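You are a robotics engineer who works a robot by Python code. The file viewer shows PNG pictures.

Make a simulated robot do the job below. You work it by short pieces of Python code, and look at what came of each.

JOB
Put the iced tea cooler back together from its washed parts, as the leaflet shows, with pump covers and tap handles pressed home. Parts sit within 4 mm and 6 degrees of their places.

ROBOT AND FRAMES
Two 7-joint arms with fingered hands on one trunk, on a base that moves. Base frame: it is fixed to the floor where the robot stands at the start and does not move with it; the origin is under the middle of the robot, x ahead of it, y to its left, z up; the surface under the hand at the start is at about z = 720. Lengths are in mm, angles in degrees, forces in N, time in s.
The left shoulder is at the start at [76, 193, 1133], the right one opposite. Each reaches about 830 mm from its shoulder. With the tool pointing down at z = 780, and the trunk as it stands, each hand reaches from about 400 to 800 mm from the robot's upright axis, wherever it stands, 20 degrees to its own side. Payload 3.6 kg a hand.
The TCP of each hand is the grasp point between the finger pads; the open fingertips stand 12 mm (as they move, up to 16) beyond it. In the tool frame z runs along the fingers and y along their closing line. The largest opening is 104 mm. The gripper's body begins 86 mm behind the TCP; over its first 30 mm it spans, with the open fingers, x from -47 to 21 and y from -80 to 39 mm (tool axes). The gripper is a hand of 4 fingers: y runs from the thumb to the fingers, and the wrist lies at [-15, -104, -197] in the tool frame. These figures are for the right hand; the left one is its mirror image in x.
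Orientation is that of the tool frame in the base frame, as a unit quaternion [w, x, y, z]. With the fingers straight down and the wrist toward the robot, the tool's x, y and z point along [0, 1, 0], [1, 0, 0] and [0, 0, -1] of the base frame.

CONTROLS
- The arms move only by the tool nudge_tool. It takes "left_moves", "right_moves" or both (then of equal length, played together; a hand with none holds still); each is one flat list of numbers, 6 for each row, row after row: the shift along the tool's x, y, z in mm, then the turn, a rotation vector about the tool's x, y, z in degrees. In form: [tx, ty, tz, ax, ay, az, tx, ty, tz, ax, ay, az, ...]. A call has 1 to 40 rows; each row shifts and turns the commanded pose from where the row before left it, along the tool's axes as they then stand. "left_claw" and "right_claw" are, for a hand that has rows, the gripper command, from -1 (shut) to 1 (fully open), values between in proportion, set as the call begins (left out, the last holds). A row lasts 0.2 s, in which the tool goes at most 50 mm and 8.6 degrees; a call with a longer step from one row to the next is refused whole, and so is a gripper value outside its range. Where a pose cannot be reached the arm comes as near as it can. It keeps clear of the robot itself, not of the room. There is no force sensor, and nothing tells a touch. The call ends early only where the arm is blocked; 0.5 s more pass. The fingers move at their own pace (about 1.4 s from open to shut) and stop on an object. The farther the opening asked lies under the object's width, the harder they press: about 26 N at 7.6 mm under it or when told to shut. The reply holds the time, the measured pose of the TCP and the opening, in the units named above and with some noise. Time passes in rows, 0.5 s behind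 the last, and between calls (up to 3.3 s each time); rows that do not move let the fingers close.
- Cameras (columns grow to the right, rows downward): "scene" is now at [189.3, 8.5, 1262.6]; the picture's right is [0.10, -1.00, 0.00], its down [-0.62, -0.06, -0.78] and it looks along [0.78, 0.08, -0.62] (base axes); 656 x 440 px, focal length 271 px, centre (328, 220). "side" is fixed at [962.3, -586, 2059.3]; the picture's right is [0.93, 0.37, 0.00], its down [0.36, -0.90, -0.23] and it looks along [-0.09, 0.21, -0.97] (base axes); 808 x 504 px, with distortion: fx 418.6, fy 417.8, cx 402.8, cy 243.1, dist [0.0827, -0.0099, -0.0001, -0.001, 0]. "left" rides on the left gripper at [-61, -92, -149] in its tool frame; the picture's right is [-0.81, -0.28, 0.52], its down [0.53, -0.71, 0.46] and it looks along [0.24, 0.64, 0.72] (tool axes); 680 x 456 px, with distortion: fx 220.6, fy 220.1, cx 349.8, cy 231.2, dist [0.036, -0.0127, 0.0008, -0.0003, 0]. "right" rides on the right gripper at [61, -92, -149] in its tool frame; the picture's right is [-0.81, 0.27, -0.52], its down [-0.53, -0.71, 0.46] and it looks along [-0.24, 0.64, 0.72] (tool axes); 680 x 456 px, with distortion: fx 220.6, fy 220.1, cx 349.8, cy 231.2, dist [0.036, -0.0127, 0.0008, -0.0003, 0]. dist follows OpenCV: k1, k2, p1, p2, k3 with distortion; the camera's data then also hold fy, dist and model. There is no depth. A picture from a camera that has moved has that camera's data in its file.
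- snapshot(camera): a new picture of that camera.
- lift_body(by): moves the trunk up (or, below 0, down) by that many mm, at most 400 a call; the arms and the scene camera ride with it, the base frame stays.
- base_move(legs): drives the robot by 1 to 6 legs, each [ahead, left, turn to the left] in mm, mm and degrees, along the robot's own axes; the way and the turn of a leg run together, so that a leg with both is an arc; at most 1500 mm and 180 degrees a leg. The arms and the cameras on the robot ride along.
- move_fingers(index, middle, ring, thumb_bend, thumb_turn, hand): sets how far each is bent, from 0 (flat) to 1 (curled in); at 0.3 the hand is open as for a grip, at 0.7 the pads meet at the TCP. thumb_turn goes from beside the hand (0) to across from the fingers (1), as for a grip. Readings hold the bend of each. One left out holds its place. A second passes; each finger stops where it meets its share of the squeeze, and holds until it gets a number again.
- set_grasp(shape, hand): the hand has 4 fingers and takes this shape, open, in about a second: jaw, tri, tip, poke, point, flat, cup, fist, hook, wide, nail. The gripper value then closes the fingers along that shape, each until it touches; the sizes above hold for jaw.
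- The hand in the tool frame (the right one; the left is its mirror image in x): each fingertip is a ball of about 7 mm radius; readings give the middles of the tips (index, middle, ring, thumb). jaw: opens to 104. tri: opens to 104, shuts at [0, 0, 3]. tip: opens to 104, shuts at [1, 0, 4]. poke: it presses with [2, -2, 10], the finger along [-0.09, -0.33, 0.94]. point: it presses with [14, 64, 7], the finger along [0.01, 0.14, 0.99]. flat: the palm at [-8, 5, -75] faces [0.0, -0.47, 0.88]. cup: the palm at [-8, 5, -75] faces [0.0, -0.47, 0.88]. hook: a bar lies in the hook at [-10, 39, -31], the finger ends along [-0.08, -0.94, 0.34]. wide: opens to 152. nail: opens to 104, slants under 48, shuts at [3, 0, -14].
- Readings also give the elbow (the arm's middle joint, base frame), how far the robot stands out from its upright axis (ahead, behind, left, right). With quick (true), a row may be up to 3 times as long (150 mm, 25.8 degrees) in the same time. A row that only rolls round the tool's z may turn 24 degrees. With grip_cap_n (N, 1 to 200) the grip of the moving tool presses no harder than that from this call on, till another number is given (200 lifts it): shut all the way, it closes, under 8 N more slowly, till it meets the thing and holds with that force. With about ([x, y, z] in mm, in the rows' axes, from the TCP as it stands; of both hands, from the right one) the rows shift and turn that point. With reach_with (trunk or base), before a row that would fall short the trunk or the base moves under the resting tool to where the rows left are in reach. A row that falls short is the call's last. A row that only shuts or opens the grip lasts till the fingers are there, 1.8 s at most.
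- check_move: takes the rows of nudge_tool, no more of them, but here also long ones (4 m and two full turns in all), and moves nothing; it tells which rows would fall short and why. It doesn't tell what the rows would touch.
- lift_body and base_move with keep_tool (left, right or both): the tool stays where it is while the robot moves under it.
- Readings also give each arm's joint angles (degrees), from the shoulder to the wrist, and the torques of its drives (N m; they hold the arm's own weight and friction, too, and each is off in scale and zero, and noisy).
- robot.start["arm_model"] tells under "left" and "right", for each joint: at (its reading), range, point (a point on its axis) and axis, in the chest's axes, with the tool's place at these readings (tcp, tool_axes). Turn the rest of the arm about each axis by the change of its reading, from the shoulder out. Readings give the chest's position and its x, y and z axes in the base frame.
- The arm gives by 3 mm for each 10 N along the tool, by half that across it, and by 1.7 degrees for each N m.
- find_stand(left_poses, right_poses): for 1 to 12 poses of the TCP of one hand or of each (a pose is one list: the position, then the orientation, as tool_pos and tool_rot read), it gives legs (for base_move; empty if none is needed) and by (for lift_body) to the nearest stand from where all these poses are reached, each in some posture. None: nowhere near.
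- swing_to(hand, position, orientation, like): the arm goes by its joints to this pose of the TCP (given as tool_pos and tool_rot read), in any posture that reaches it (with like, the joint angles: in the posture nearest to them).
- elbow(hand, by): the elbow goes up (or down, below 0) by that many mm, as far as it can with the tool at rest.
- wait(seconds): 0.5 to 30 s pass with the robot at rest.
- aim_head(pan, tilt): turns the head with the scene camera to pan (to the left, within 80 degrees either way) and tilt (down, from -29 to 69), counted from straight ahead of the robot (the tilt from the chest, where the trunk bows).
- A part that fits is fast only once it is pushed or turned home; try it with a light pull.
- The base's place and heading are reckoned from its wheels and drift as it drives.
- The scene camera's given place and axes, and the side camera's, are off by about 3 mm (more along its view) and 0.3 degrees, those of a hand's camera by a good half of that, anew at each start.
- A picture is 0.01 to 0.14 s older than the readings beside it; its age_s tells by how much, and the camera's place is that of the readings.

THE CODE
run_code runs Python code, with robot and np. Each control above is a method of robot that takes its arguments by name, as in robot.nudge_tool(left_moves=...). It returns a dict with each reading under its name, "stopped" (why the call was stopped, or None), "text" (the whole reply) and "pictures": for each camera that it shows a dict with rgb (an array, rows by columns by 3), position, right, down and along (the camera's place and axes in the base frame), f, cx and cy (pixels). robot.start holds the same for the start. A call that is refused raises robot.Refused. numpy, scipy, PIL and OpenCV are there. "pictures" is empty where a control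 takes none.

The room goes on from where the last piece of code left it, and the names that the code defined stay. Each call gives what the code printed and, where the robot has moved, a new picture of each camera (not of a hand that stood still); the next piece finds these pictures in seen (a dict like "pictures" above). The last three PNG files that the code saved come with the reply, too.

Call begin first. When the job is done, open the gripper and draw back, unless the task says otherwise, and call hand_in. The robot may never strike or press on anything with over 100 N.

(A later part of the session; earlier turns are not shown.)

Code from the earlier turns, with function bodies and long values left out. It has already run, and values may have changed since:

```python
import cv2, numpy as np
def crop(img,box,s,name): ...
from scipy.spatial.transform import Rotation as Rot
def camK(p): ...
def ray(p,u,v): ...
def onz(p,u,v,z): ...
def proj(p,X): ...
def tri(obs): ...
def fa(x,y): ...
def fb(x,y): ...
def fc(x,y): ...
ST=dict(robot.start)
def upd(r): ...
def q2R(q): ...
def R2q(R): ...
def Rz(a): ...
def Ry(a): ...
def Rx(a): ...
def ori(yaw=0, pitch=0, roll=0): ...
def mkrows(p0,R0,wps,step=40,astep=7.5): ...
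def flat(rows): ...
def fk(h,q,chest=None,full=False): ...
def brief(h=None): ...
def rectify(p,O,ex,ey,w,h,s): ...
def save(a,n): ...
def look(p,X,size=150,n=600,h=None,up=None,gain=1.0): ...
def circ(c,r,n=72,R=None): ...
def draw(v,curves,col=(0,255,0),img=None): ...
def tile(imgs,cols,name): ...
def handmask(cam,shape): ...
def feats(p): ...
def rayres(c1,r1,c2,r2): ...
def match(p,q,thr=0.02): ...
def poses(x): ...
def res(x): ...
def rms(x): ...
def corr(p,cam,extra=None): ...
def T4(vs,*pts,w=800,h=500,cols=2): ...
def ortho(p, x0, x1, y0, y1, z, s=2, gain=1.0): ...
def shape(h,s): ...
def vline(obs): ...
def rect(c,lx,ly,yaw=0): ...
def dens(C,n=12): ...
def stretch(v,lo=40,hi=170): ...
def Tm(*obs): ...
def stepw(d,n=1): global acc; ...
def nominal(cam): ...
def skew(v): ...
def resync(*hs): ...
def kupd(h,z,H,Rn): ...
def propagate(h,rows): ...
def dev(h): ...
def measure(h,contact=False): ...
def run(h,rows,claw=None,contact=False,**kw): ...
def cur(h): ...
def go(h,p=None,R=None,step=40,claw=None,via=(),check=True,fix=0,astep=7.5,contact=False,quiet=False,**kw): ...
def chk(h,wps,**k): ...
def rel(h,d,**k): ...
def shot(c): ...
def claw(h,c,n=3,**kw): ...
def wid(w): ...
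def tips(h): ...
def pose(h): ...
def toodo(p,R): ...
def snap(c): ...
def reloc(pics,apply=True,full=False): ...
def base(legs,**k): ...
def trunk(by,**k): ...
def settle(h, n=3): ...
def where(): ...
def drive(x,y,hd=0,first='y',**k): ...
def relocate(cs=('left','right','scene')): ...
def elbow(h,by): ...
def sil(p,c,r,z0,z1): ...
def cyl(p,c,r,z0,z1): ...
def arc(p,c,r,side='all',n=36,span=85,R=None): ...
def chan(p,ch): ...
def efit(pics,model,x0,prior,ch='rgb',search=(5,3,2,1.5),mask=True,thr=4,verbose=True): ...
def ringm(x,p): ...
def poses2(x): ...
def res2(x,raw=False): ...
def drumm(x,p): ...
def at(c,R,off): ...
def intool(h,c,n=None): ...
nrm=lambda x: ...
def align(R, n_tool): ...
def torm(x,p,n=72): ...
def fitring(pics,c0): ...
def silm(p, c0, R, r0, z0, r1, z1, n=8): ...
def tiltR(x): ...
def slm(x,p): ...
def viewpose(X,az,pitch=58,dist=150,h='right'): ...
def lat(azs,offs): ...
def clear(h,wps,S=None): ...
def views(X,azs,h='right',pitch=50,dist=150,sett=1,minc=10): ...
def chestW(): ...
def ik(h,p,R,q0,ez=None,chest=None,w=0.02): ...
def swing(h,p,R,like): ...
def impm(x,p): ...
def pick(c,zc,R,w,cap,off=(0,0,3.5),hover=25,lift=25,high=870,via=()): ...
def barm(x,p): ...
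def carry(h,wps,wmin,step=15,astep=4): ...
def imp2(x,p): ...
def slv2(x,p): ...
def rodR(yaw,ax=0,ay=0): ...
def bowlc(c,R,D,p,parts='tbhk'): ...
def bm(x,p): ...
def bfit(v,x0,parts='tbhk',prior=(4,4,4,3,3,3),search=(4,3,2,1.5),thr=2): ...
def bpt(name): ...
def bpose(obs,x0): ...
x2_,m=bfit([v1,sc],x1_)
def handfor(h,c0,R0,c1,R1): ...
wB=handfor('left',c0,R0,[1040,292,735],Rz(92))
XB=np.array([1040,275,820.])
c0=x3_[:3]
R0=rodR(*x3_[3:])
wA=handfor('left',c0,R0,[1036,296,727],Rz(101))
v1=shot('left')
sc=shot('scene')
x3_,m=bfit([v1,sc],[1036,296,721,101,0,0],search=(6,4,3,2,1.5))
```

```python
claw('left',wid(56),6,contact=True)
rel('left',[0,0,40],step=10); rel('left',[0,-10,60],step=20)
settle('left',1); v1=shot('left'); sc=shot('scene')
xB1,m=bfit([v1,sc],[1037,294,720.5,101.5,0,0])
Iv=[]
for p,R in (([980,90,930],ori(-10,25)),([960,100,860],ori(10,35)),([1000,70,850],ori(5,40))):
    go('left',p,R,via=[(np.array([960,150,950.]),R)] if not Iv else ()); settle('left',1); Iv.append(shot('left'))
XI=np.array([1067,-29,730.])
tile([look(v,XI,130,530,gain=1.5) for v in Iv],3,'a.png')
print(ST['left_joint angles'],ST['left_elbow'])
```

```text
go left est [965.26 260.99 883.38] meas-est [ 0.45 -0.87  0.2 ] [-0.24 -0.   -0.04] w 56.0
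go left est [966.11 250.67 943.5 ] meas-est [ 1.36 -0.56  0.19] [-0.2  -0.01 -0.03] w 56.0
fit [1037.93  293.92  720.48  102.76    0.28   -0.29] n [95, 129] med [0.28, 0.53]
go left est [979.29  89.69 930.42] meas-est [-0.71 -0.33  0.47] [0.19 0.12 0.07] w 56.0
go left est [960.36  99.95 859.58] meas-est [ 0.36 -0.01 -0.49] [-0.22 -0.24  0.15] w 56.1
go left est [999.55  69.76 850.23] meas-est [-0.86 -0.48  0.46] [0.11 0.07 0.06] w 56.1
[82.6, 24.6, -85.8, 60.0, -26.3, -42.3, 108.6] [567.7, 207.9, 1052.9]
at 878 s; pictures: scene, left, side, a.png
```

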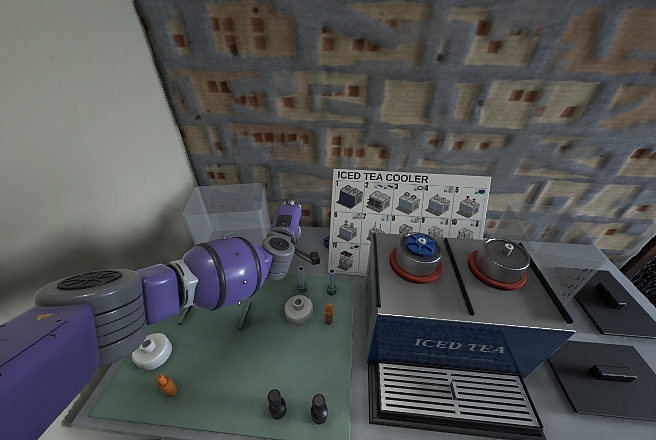

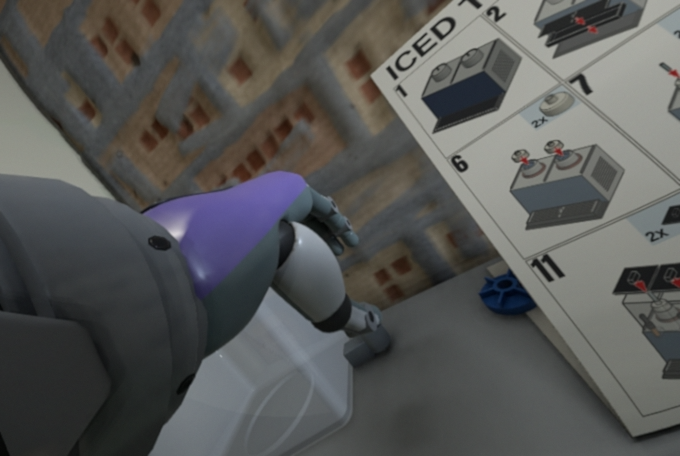

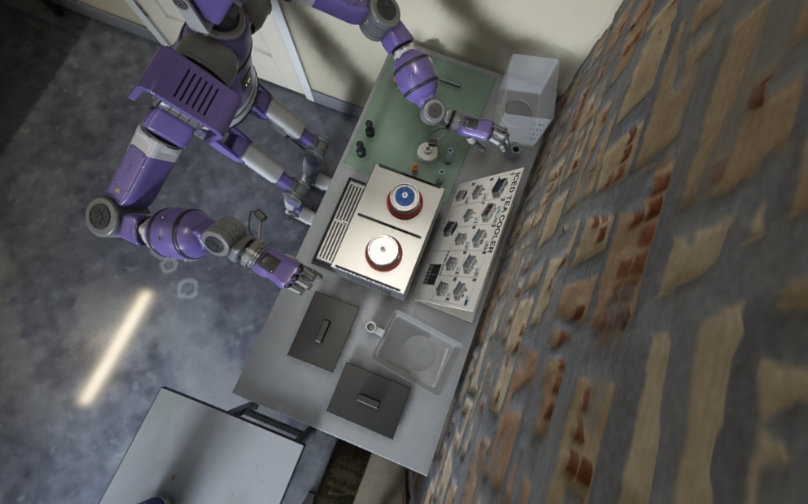

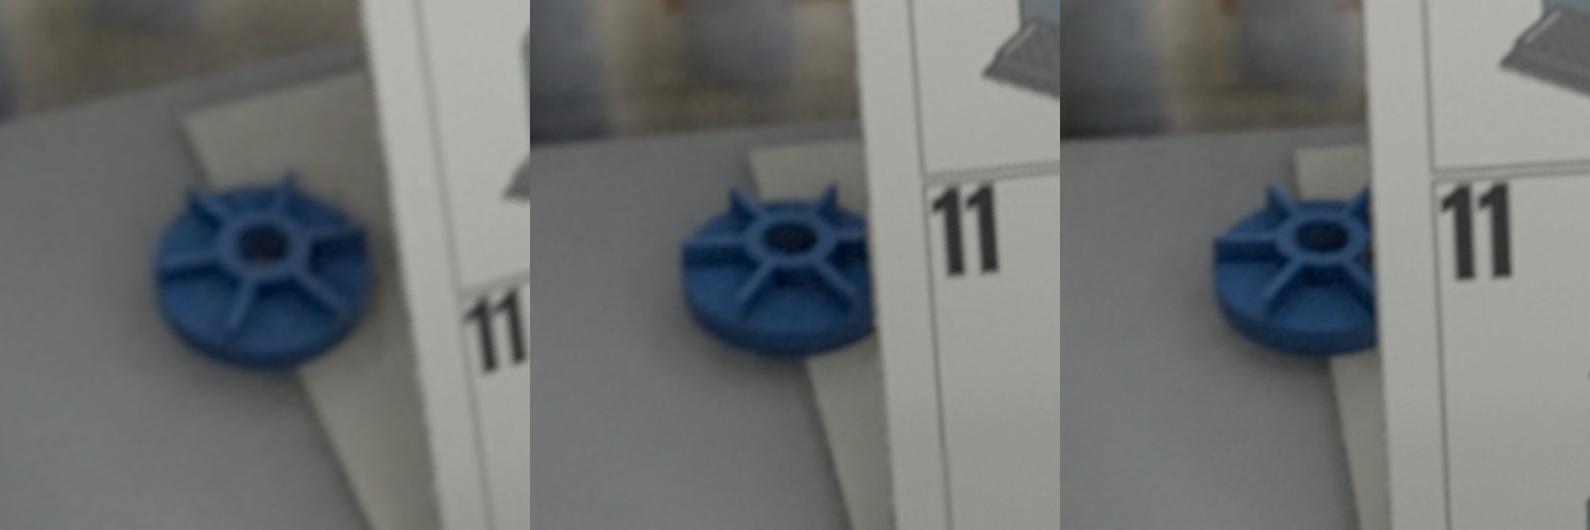

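```python
def imp3(x,p):
    cx,cy,zb,ax,ay=x; R=tiltR(x); c=np.array([cx,cy,zb]); e=R[:,2]
    return [arc(p,c,27.1,'near',n=24,span=70,R=R),arc(p,c+e*7.3,27.1,'far',n=20,span=85,R=R),arc(p,c+e*14,7.33,'all',n=14,R=R)]
xi=efit(Iv,imp3,[1067,-29,724,0,0],[4,4,3,5,5],search=(3,2,1.5),thr=2)
tile([draw(look(v,XI,130,530,gain=1.5),imp3(xi,v)) for v in Iv],3,'a.png')
POINT=np.array([[14,64,0,8],[14,60,-25,9],[14,56,-50,10],[14,50,-72,12],[-10,35,-40,16],[-28,32,-42,16],[-10,25,-75,22],[-28,22,-75,20],[5,-10,-30,16],[5,-30,-55,22],[0,-40,-85,22],[-20,-10,-90,30],[-12,-45,-120,38],[-15,-70,-155,45],[-15,-104,-197,52],[61,-92,-149,24],[30,-100,-175,20]],float)
def dbox(Q,c,R,lo,hi):
    q=(Q-c)@R; return np.linalg.norm(np.maximum(np.maximum(lo-q,q-hi),0),axis=1)
def obst(Q):
    d={}
    e=np.array([151,0,256.]); Ln=np.linalg.norm(e); e/=Ln
    d['leaf']=dbox(Q,np.array([944,0,730.]),np.array([e,[0,1,0],np.cross(e,[0,1,0])]).T,np.array([-10,-449,-3]),np.array([Ln,-28,3]))
    d['bowl1']=dbox(Q,xB1[:3],Rz(xB1[3]),np.array([-121,-74,0]),np.array([91,74,177]))
    d['tap1']=dbox(Q,xB1[:3],Rz(xB1[3]),np.array([-183,-17,0]),np.array([-121,17,56]))
    for n,c in (('t1',(876.5,33.5)),('t2',(876.5,-46))): d[n]=dbox(Q,np.array([c[0],c[1],720]),np.eye(3),np.array([-9,-9,0]),np.array([9,9,91]))
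    d['cool']=dbox(Q,np.zeros(3),np.eye(3),np.array([694,-463,0]),np.array([912,-141,930]))
    return d
def clr(h,p,R,S):
    S=S.copy()
    if h=='left': S[:,0]*=-1
    Q=p+S[:,:3]@R.T; return {k:(round((v-S[:,3]).min()),int((v-S[:,3]).argmin())) for k,v in obst(Q).items()}
for yaw,pit in ((-30,0),(-30,10),(-40,10),(-30,20),(-20,10)):
    R=ori(yaw,pit); p=at([xi[0],xi[1],738],R,[-14,64,7]); print(yaw,pit,p,clr('left',p,R,POINT),ik('left',p,R,np.array(ST['left_joint angles'])))
    print(robot.find_stand(left_poses=[toodo(p,R)])['text'][:200])
```

```text
fit [1065.35  -27.85  725.44   -0.52    0.86] n [71, 66, 64] med [0.32, 0.28, 0.26]
-30 0 [1016.92   16.27  745.  ] {'leaf': (33, 6), 'bowl1': (55, 13), 'tap1': (72, 5), 't1': (63, 15), 't2': (73, 15), 'cool': (126, 15)} (array([ 85.31,   0.39, -36.99,  11.16,  56.51, -30.36, -37.6 ]), 56.7, array([ 602.51,   89.9 , 1074.96]))
legs: [[150.0, 0.0, 0.0]]
by: -100.0
-30 10 [1016.71   16.4   733.78] {'leaf': (29, 3), 'bowl1': (52, 13), 'tap1': (66, 7), 't1': (30, 15), 't2': (56, 15), 'cool': (139, 15)} (array([ 81.76,   0.86, -27.94,  11.19,  65.79, -23.89, -54.74]), 48.4, array([ 595.11,   96.3 , 1059.65]))
legs: [[150.0, 0.0, 0.0]]
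by: -100.0
-40 10 [1025.13   24.17  733.78] {'leaf': (33, 3), 'bowl1': (21, 14), 'tap1': (53, 11), 't1': (32, 15), 't2': (81, 15), 'cool': (169, 15)} (array([ 87.12,   5.43, -89.98,  11.13, -40.5 ,  23.66, 106.66]), 65.4, array([ 596.86,  105.8 , 1062.78]))
legs: [[150.0, 0.0, 0.0]]
by: -100.0
-30 20 [1018.19   15.54  722.69] {'leaf': (26, 3), 'bowl1': (55, 13), 'tap1': (61, 7), 't1': (-4, 15), 't2': (47, 15), 'cool': (148, 15)} (array([ 81.79,   4.42, -75.24,  11.14, -30.73,  15.38,  89.74]), 47.9, array([ 586.17,  101.18, 1043.87]))
legs: [[75.0, 0.0, 0.0]]
by: -200.0
-20 10 [1009.77    7.28  733.78] {'leaf': (22, 9), 'bowl1': (80, 13), 'tap1': (73, 5), 't1': (30, 13), 't2': (36, 15), 'cool': (107, 15)} (array([ 81.91,  -0.37, -40.95,  11.22,  59.58, -18.09, -29.52]), 35.2, array([ 593.3 ,   84.17, 1057.43]))
legs: [[75.0, 0.0, 0.0]]
by: -200.0
at 878 s; pictures: scene, side, a.png
```

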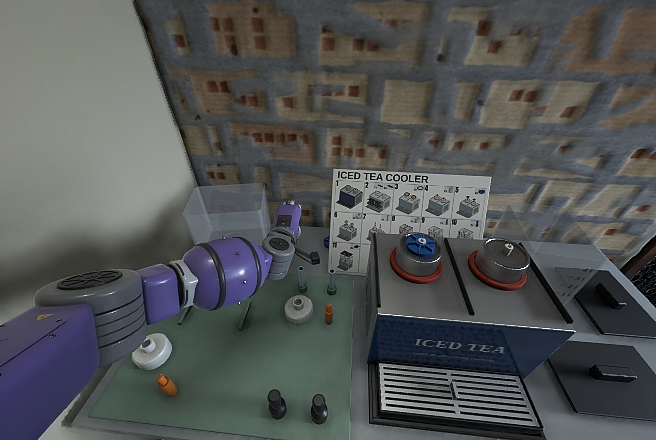

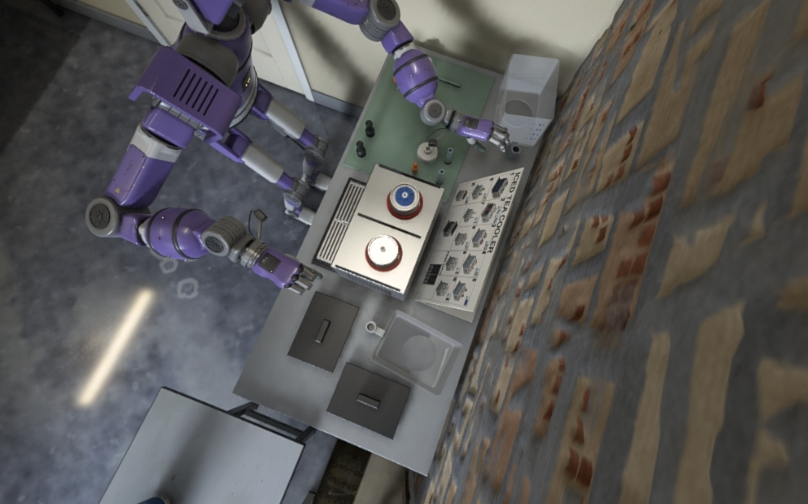

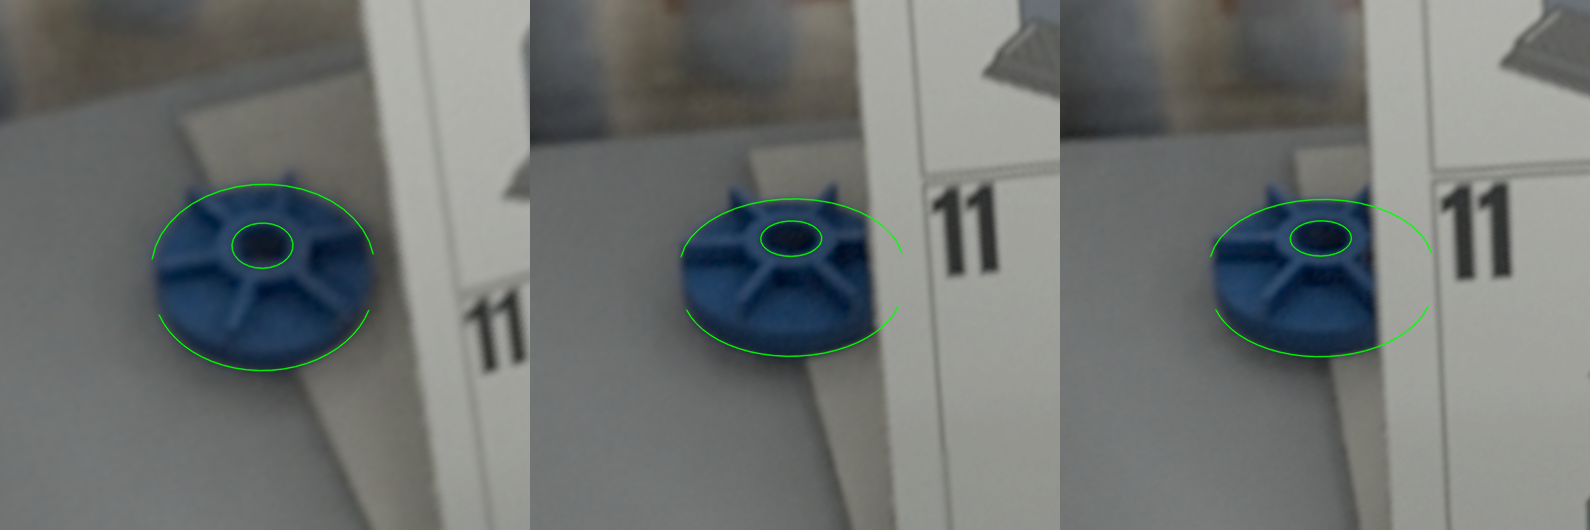

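```python
go('left',[900,100,960],ori(-10,25))
upd(robot.aim_head(pan=0,tilt=69)); sc=shot('scene'); sd=shot('side')
save(cv2.resize(sd['rgb'][0:300,60:420],None,fx=3,fy=3,interpolation=cv2.INTER_CUBIC),'a.png'); print(ST['stands out'],ST['chest position'])
```

```text
go left est [899.52  99.62 958.87] meas-est [-0.4  -0.32 -0.98] [ 0.14 -0.19 -0.18] w 56.0
[696.0, 260.0, 493.0, 552.0] [298.5, -90.4, 1217.5]
at 880 s; pictures: scene, left, side, a.png
```

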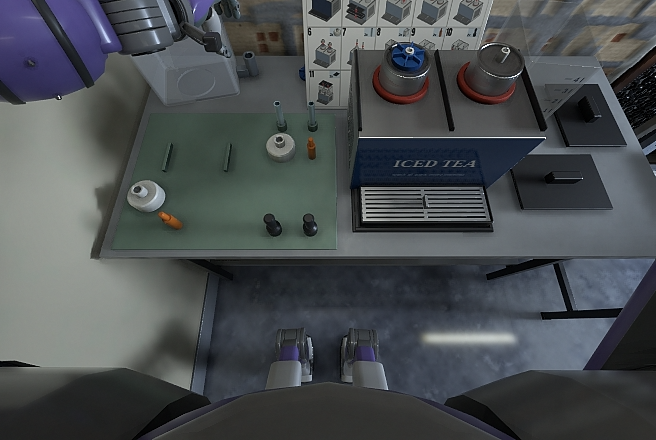

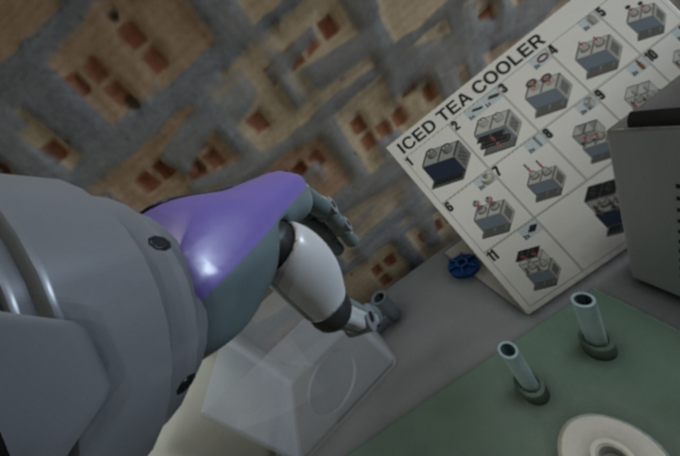

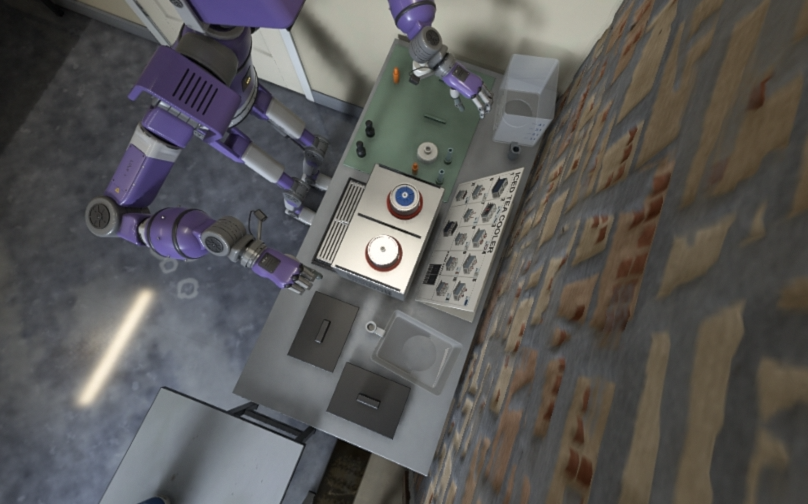

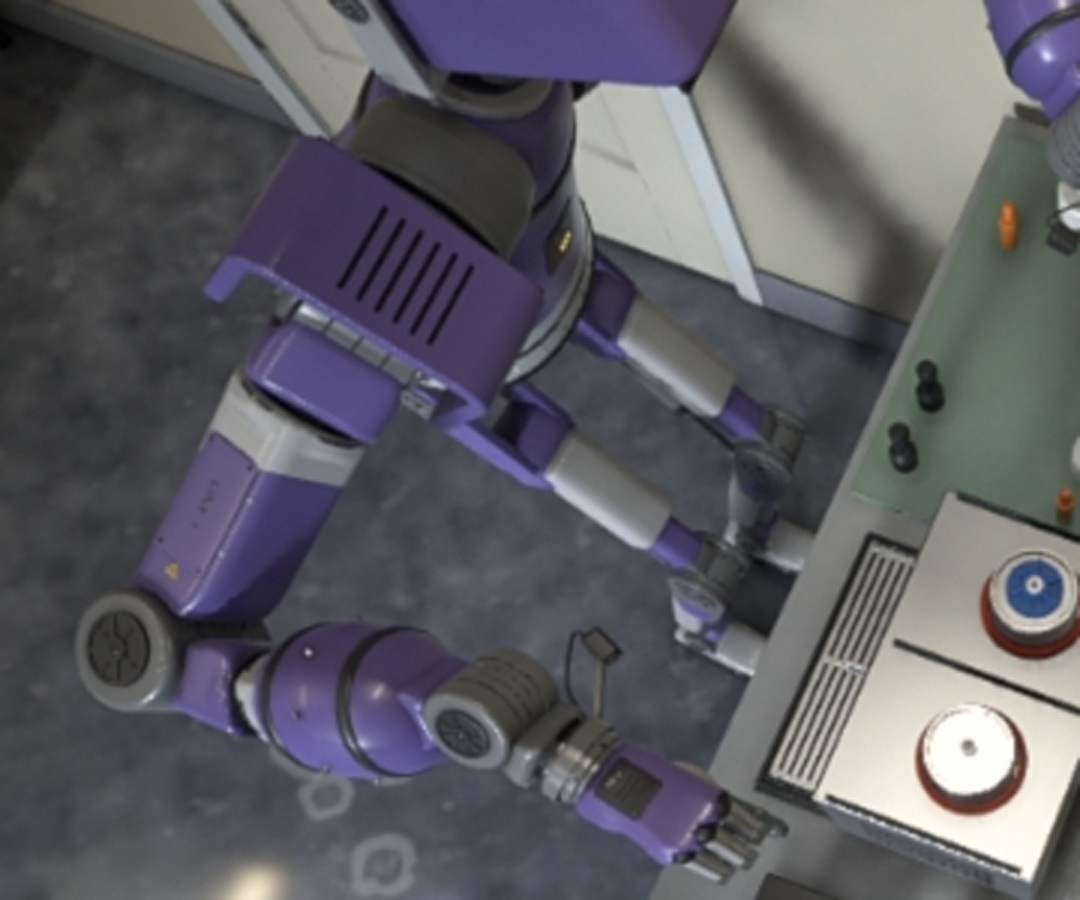

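```python
upd(robot.aim_head(pan=5,tilt=42))
rel('right',[0,-30,60]); go('left',[850,90,1020],ori(-25,10))
base([[105,0,0]]); trunk(-70)
shape('left','point'); relocate()
print(ST['left_fingertips'],cur('left')[0],cur('right')[0])
R=ori(-30,5); p=at([xi[0],xi[1],738],R,[-14,64,7]); print(p,clr('left',p,R,POINT),ik('left',p,R,np.array(ST['left_joint angles'])))
print(chk('left',[(p+[-30,40,80],R),(p,R)])[:400])
```

```text
go right est [ 720.41 -567.37 1139.92] meas-est [-0.25 -1.17 -0.33] [ 0.08 -0.07 -0.01] w 96.4
go left est [ 850.38   89.48 1020.77] meas-est [ 0.3  -0.37  0.62] [ 0.13 -0.02  0.01] w 56.0
base None [357.5, -88.6, 0.2]
trunk None [416.1, -88.1, 1147.9] [-370.0, 166.0]
left 7857; right 4249; scene 5718; reloc [ 1.86 -0.82  0.   -0.   -0.   -0.04] med px 0.29 0.14
where [361.04 -88.92  -0.08]
[[-12.8, 62.8, 0.1], [10.1, -7.2, -58.3], [25.6, -10.0, -62.9], [-17.6, 30.8, -27.1]] [954.01  89.61 950.2 ] [ 824.01 -566.44 1070.22]
[1016.61   16.46  739.4 ] {'leaf': (32, 3), 'bowl1': (52, 13), 'tap1': (70, 5), 't1': (46, 15), 't2': (63, 15), 'cool': (133, 15)} (array([ 84.01,  28.95, -66.09,  69.03,  54.06, -41.01,   7.7 ]), 0.0, array([672.37, 232.74, 977.86]))
every row is in reach
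left fingertips at the last pose, as now bent (base frame): [[1062.0, -23.0, 745.0], [1008.0, 34.0, 797.0], [1013.0, 49.0, 802.0], [1030.0, -9.0, 769.0]]
at 893 s; pictures: scene, right, left, side
```

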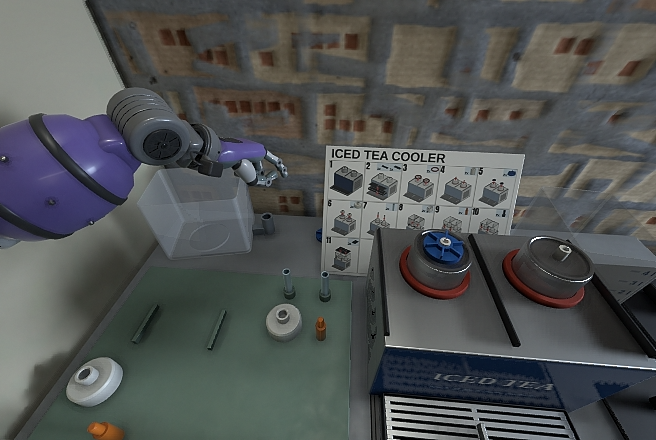

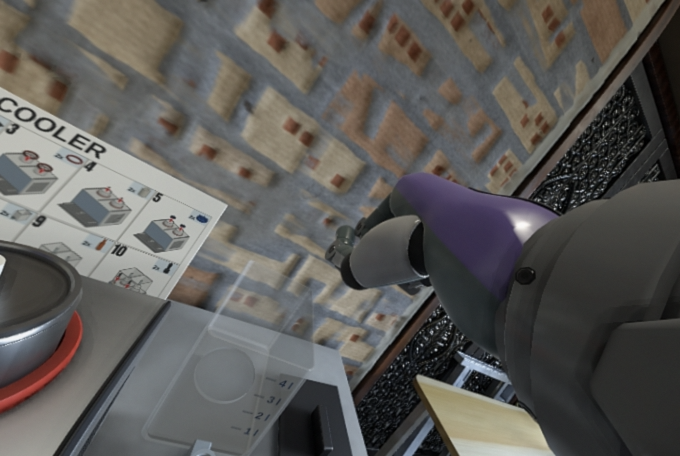

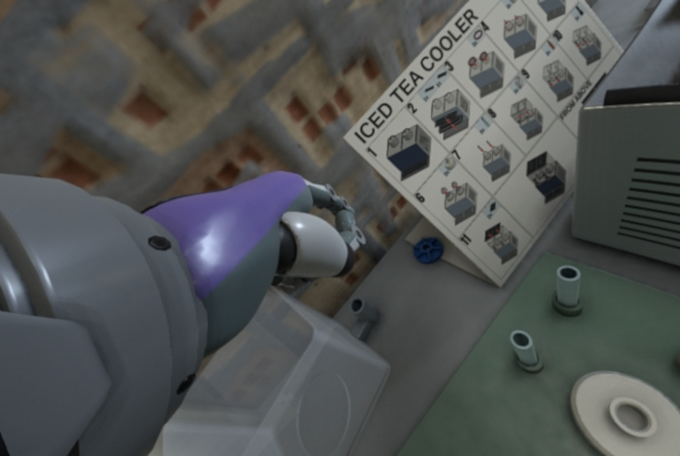

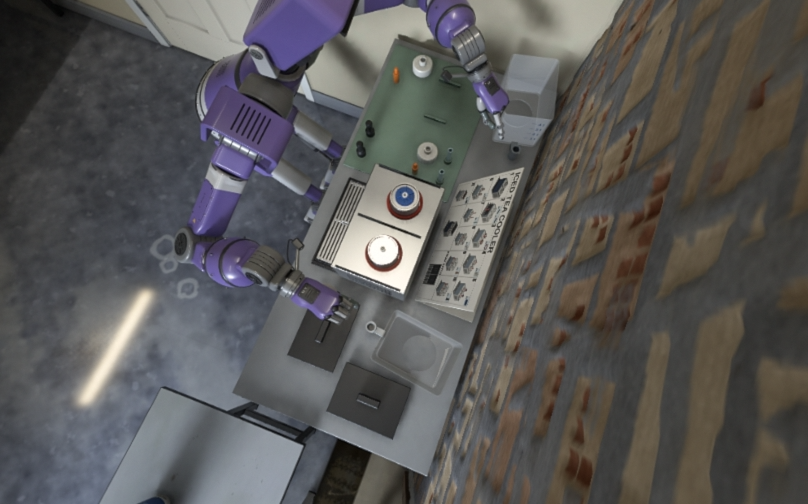

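```python
TIP=np.array([-12.8,62.8,0.1]); R=ori(-30,5)
def clrpath(h,wps,S):
    p0,R0=cur(h); best={}
    for p1,R1 in wps:
        rv=Rot.from_matrix(R0.T@R1).as_rotvec()
        for s in np.linspace(0,1,10):
            for k,v in clr(h,p0+(np.array(p1)-p0)*s,R0@Rot.from_rotvec(rv*s).as_matrix(),S).items(): best[k]=min(best.get(k,(1e9,0)),v)
        p0,R0=np.array(p1),R1
    return best
p=at([xi[0],xi[1],757],R,TIP); wps=[(p+[-20,30,60],R),(p,R)]
print(clrpath('left',wps,POINT))
go('left',*wps[0],step=25); settle('left',1); w0=shot('left')
go('left',*wps[1],step=12); settle('left',2); w1=shot('left')
xi2=efit([w0,w1],imp3,xi,[3,3,1.5,2,2],search=(3,2,1.5),thr=2)
tile([draw(look(v,XI,130,600,gain=1.5),imp3(xi2,v)+[tips('left')[:1]]) for v in (w0,w1)],2,'a.png'); print(tips('left')[0],ST['left_elbow'])
```

```text
{'leaf': (15, 3), 'bowl1': (50, 13), 'tap1': (72, 5), 't1': (58, 15), 't2': (72, 15), 'cool': (131, 15)}
go left est [998.45  44.18 812.23] meas-est [ 0.96 -0.35  0.65] [ 0.07  0.03 -0.17] w 96.1
go left est [1017.96   14.53  751.68] meas-est [0.8  0.   0.11] [ 0.07  0.03 -0.06] w 96.1
fit [1065.67  -27.28  724.63   -0.13    1.77] n [68, 29] med [0.27, 0.12]
[1065.26  -27.97  756.94] [669.2, 236.4, 981.0]
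at 900 s; pictures: scene, left, side, a.png
```

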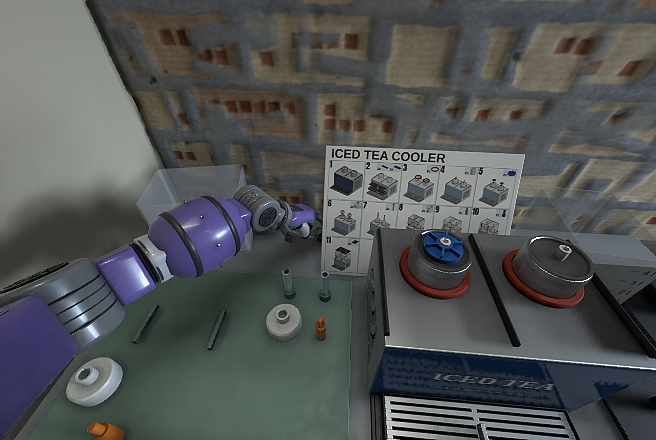

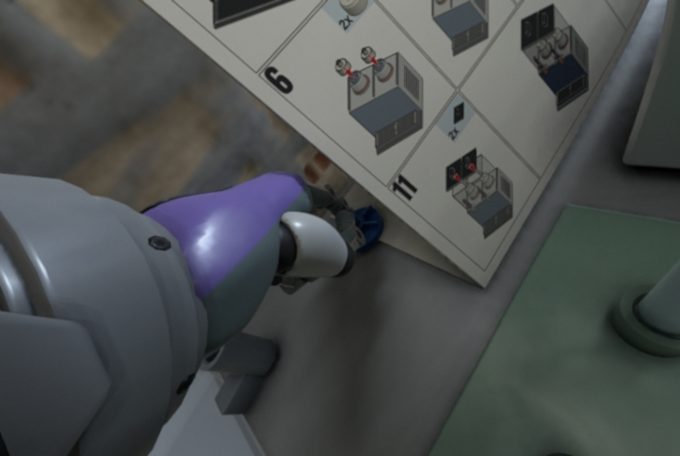

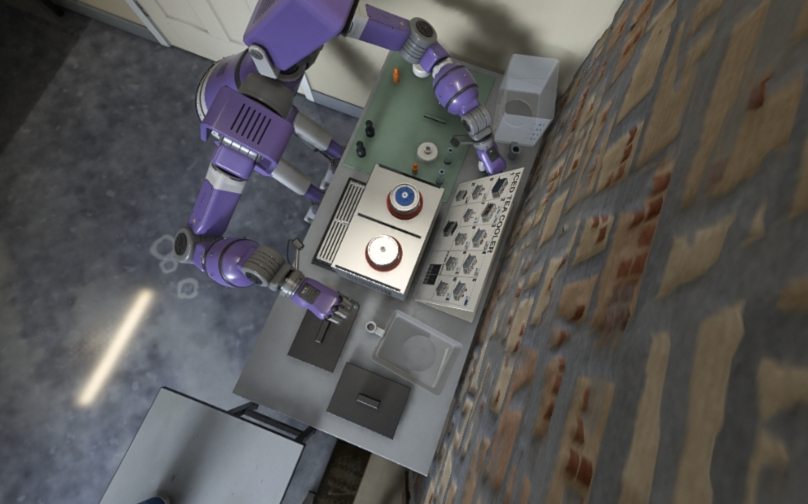

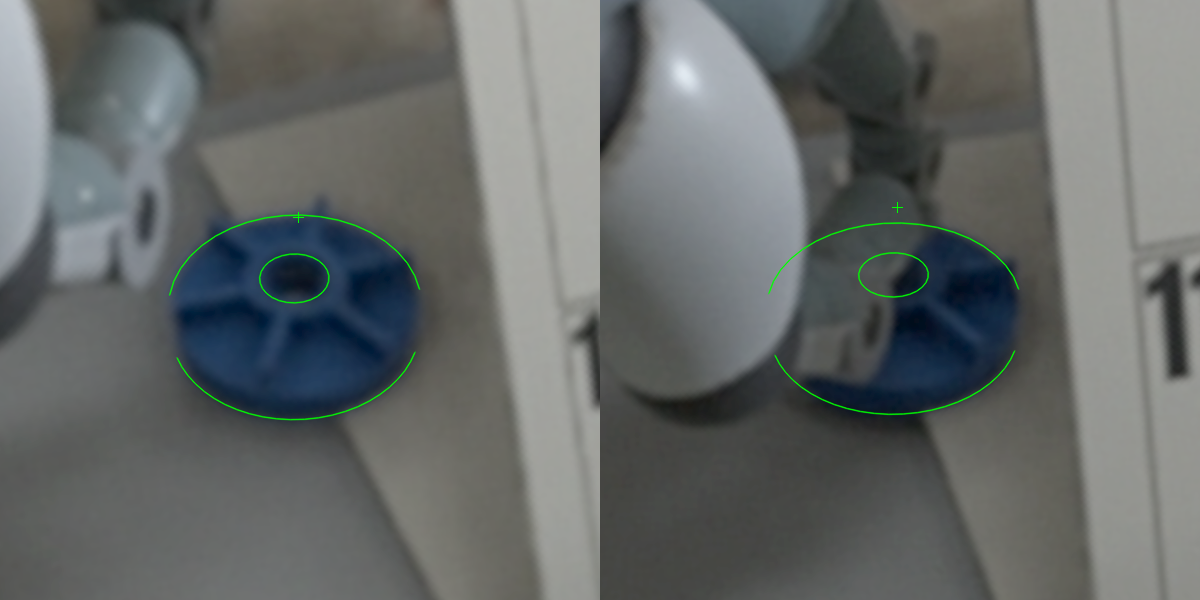

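```python
go('left',at([1065.8,-27.5,741.5],R,TIP),R,step=4,contact=True); print(ST['left_fingertips'][0]); w0=shot('left')
go('left',at([1062,-12.5,739.5],R,TIP),R,step=4,contact=True); print(ST['left_fingertips'][0]); w1=shot('left')
go('left',at([1056,8,737],R,TIP),R,step=4,contact=True); print(ST['left_fingertips'][0]); w2=shot('left')
tile([look(v,XI+[0,15,0],130,530,gain=1.5) for v in (w0,w1,w2)],3,'a.png')
```

```text
go left est [1018.01   14.87  736.13] meas-est [ 0.25 -0.44  0.46] [ 0.02 -0.12  0.35] w 96.1
[-12.8, 62.8, 0.1]
go left est [1014.21   29.87  734.13] meas-est [ 0.53  0.88 -1.84] [-0.04 -0.02  0.34] w 96.1
[-14.4, 63.1, -0.7]
go left est [1008.21   50.37  731.63] meas-est [-1.07  0.72 -1.84] [-0.04 -0.02  0.34] w 96.1
[-13.9, 61.4, -0.4]
at 904 s; pictures: scene, left, side, a.png
```

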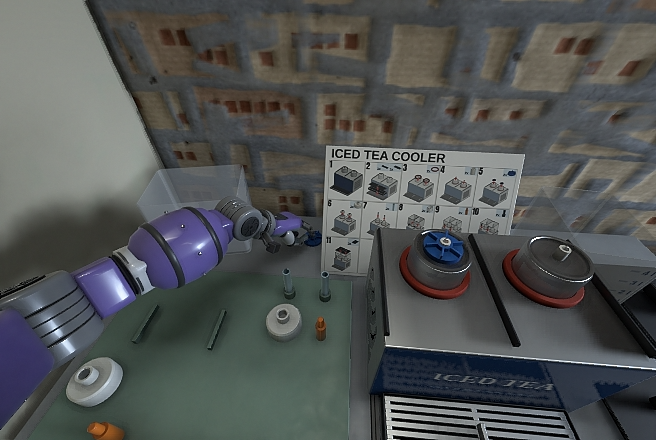

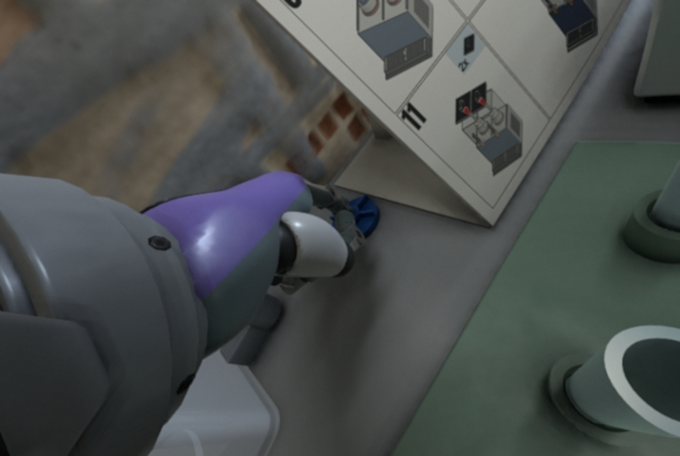

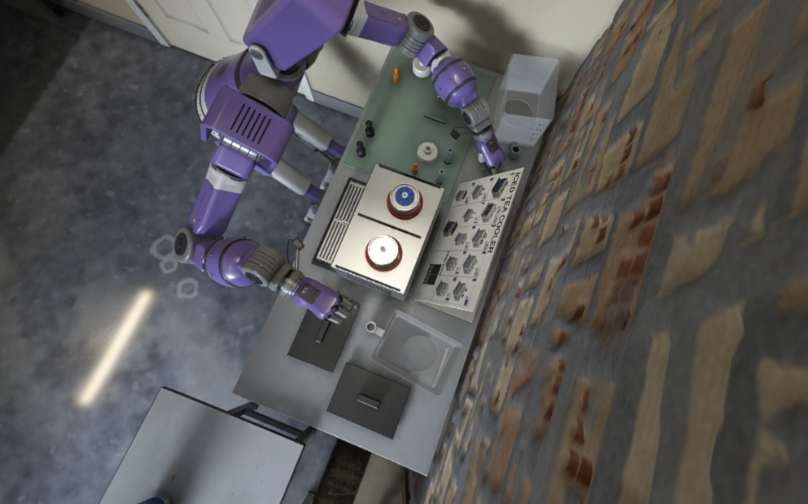

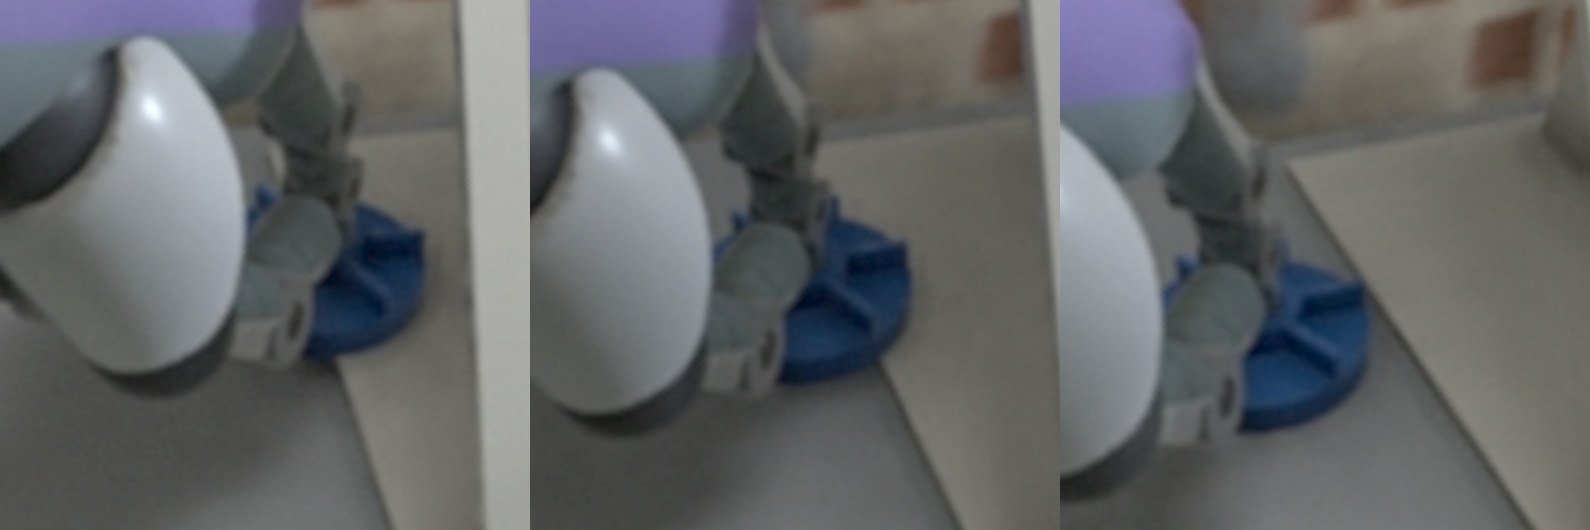

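```python
wps=[(at([1025,60,737],R,TIP),R),(at([965,85,737],R,TIP),R)]
print(clrpath('left',wps,POINT))
go('left',*wps[0],step=8,contact=True); w0=shot('left')
go('left',*wps[1],step=8,contact=True); w1=shot('left')
rel('left',[0,0,15],step=3); w2=shot('left')
rel('left',[0,0,70],step=20)
XI=np.array([965,85,728.])
tile([look(w0,[1025,60,728],130,400,gain=1.5)]+[look(v,XI,130,400,gain=1.5) for v in (w1,w2,shot('left'))],4,'a.png')
```

```text
{'leaf': (47, 3), 'bowl1': (7, 11), 'tap1': (23, 5), 't1': (38, 15), 't2': (82, 15), 'cool': (167, 15)}
go left est [977.21 102.37 731.63] meas-est [0.59 0.37 0.16] [-0.04 -0.02  0.34] w 96.1
go left est [917.21 127.37 731.63] meas-est [1.81 0.36 0.86] [ 0.02 -0.11  0.45] w 96.1
go left est [917.39 128.03 746.49] meas-est [ 0.24  0.7  -0.11] [ 0.01 -0.09  0.35] w 96.1
go left est [917.01 127.32 816.93] meas-est [-0.09 -0.88  0.46] [ 0.01 -0.05  0.23] w 96.1
at 911 s; pictures: scene, left, side, a.png
```

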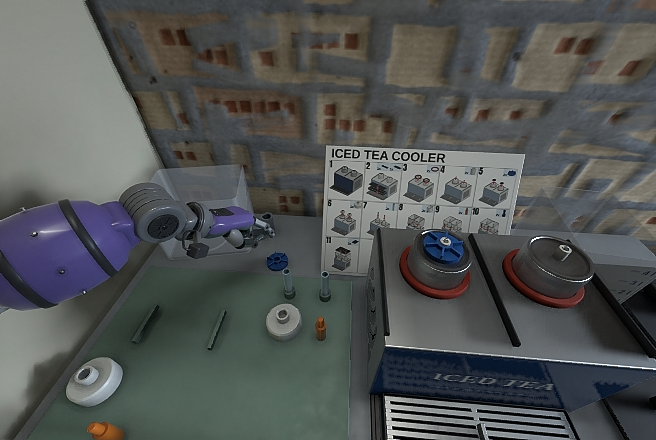

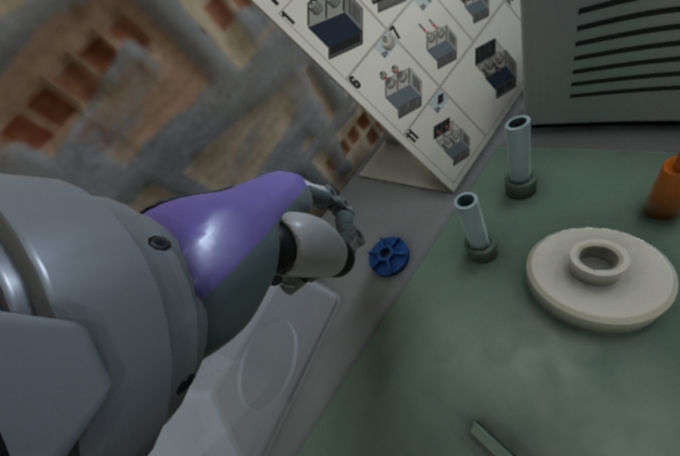

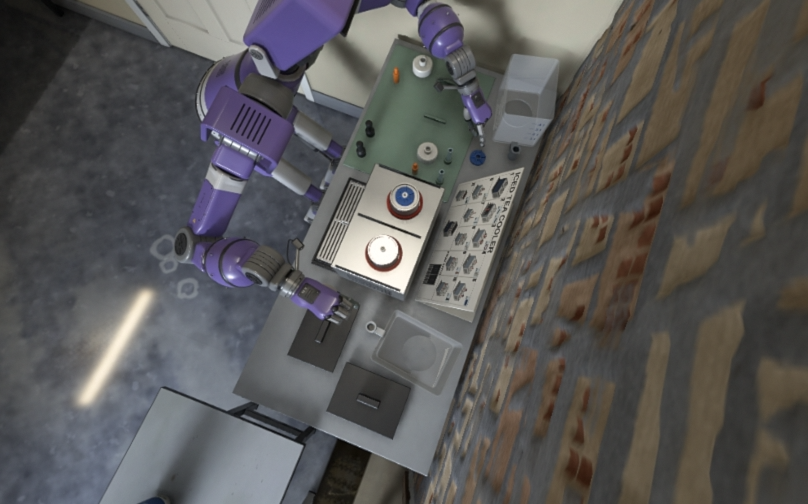

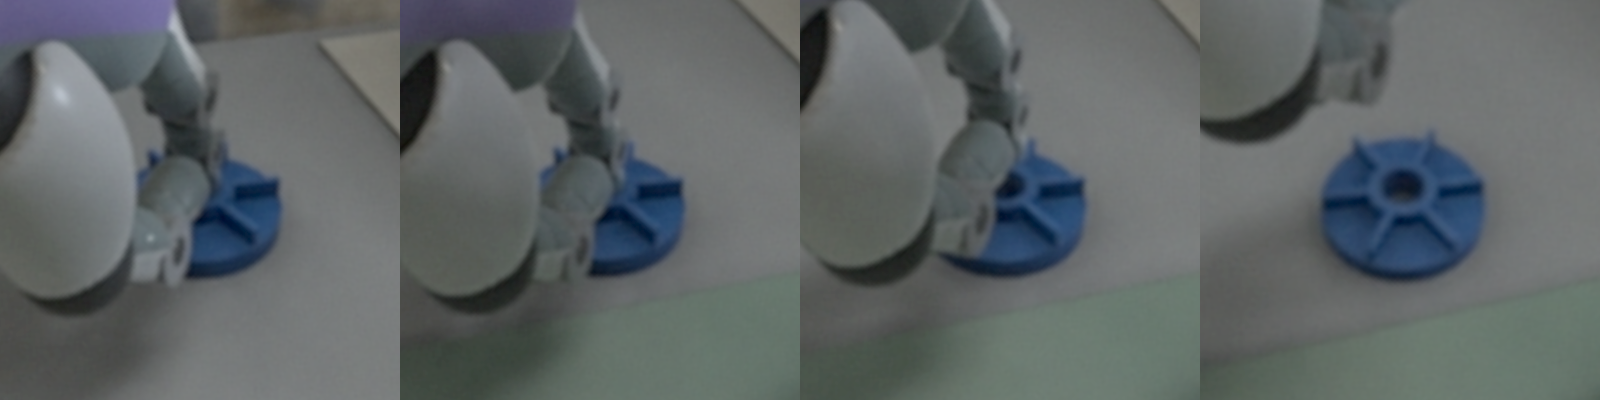

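```python
shape('left','tri'); claw('left',wid(70),4)
Iv=[]
for p,R in (([930,130,830],ori(-30,5)),([900,150,830],ori(10,10))):
    go('left',p,R); settle('left',2); Iv.append(shot('left'))
xi=efit(Iv,imp3,[965,85,720.5,0,0],[4,4,1,.3,.3],search=(3,2,1.5),thr=2)
ims=[draw(look(v,XI,130,400,gain=1.5),imp3(xi,v)) for v in Iv]
Bv=[]
for p,R in (([790,220,830],ori(-30,5)),([760,230,830],ori(20,5))):
    go('left',p,R); settle('left',2); Bv.append(shot('left'))
tile(ims,2,'a.png')
tile([ortho(v,720,840,110,215,736.5,5,1.3) for v in Bv],2,'b.png')
```

```text
go left est [930.18 130.14 830.  ] meas-est [ 0.46  0.42 -0.02] [-0.1  -0.07 -0.11] w 70.1
go left est [900.21 150.11 830.72] meas-est [0.23 0.11 0.76] [ 0.05  0.17 -0.07] w 70.1
fit [964.94  84.44 720.07  -0.01   0.16] n [72, 72] med [0.32, 0.27]
STOPPED: stopped in row 4 (left hand): the arm was blocked; the commanded pose is now the measured one
Traceback (most recent call last):
  File "code115", line 9, in <module>
    go('left',p,R); settle('left',2); Bv.append(shot('left'))
    ~~^^^^^^^^^^^^
  File "code27", line 49, in go
    r=run(h,mkrows(p0,R0,wps,step=step,astep=astep),claw,contact,**kw)
  File "code27", line 35, in run
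    print('STOPPED:',r['stopped']); resync(h); raise RuntimeError('stopped')
                                               ^^^^^^^^^^^^^^^^^^^^^^^^^^^^^
RuntimeError: stopped
at 921 s; pictures: scene, left, side
```

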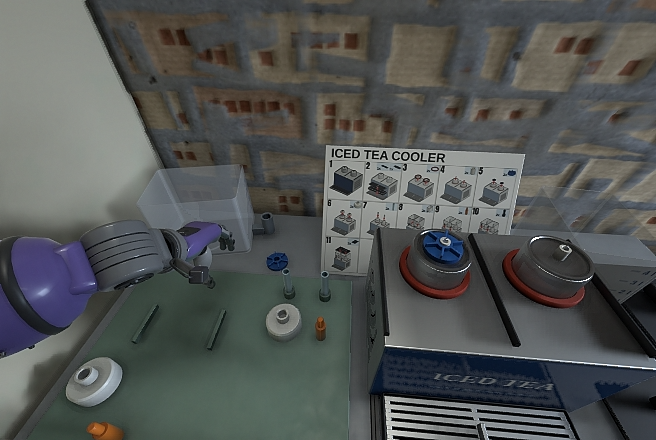

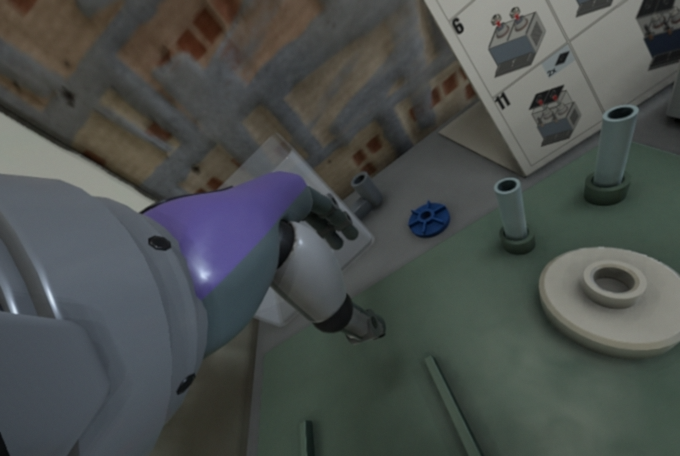

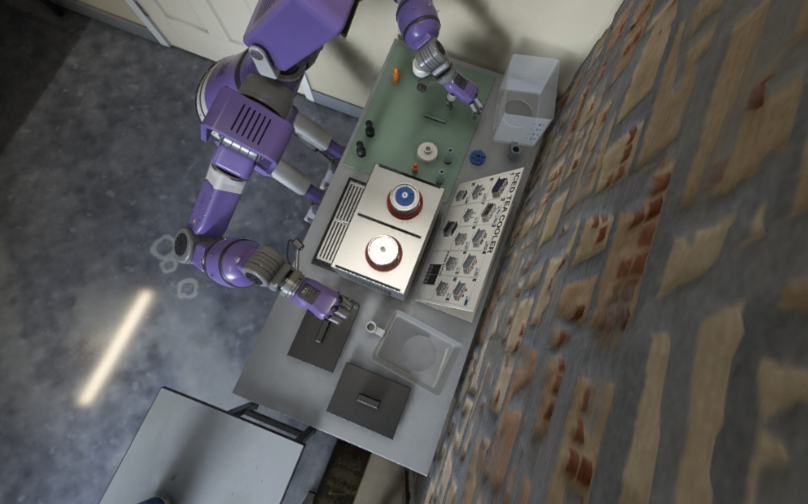

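```python
print(ST['text'][:900]); print(ST['left_elbow'],ST['left_joint angles'],ST['left_joint torques'],ST['stands out'],cur('left'))
upd(robot.aim_head(pan=75,tilt=30)); save(shot('scene')['rgb'],'a.png')
```

```text
clock: 920.6
left_tool_pos: [862.6, 170.0, 829.8]
left_tool_rot: [0.049, 0.714, 0.696, 0.056]
left_gripper_width: 70.1
left_shape: tri
left_bend: [0.43, 0.43, 0.95, 0.43, 0.99]
left_fingertips: [[-8.9, 42.1, 3.6], [8.9, 41.9, 4.3], [25.8, -6.9, -55.0], [-0.5, -43.1, 2.5]]
left_joint angles: [64.8, 68.2, -52.2, 123.9, 28.3, -59.5, 58.8]
left_joint torques: [6.74, 6.11, 4.21, 2.19, -0.55, 0.63, 0.11]
left_elbow: [522.6, 387.8, 1033.8]
right_tool_pos: [823.0, -564.8, 1069.2]
right_tool_rot: [0.26, 0.718, 0.606, 0.222]
right_gripper_width: 96.4
right_shape: fist
right_bend: [1.0, 1.0, 1.0, 0.86, 0.84]
right_fingertips: [[5.8, -6.1, -57.8], [-8.3, -6.6, -57.4], [-25.3, -10.0, -62.9], [19.5, 18.3, -19.4]]
right_joint angles: [3.3, 55.0, 56.9, 127.3, 53.8, -52.7, 18.6]
right_joint torques: [3.15, 10.57, 5.61, 2.27, -0.21, 0.78, 0.03]
right_elbow: [378.0, -550.4, 987.8]
left joints allow a turn 
[522.6, 387.8, 1033.8] [64.8, 68.2, -52.2, 123.9, 28.3, -59.5, 58.8] [6.74, 6.11, 4.21, 2.19, -0.55, 0.63, 0.11] [572.0, 268.0, 547.0, 552.0] (array([867.12, 167.18, 829.79]), array([[ 0.03,  0.99,  0.15],
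       [ 1.  , -0.03,  0.01],
       [ 0.01,  0.15, -0.99]]))
at 922 s; pictures: scene, side, a.png
```

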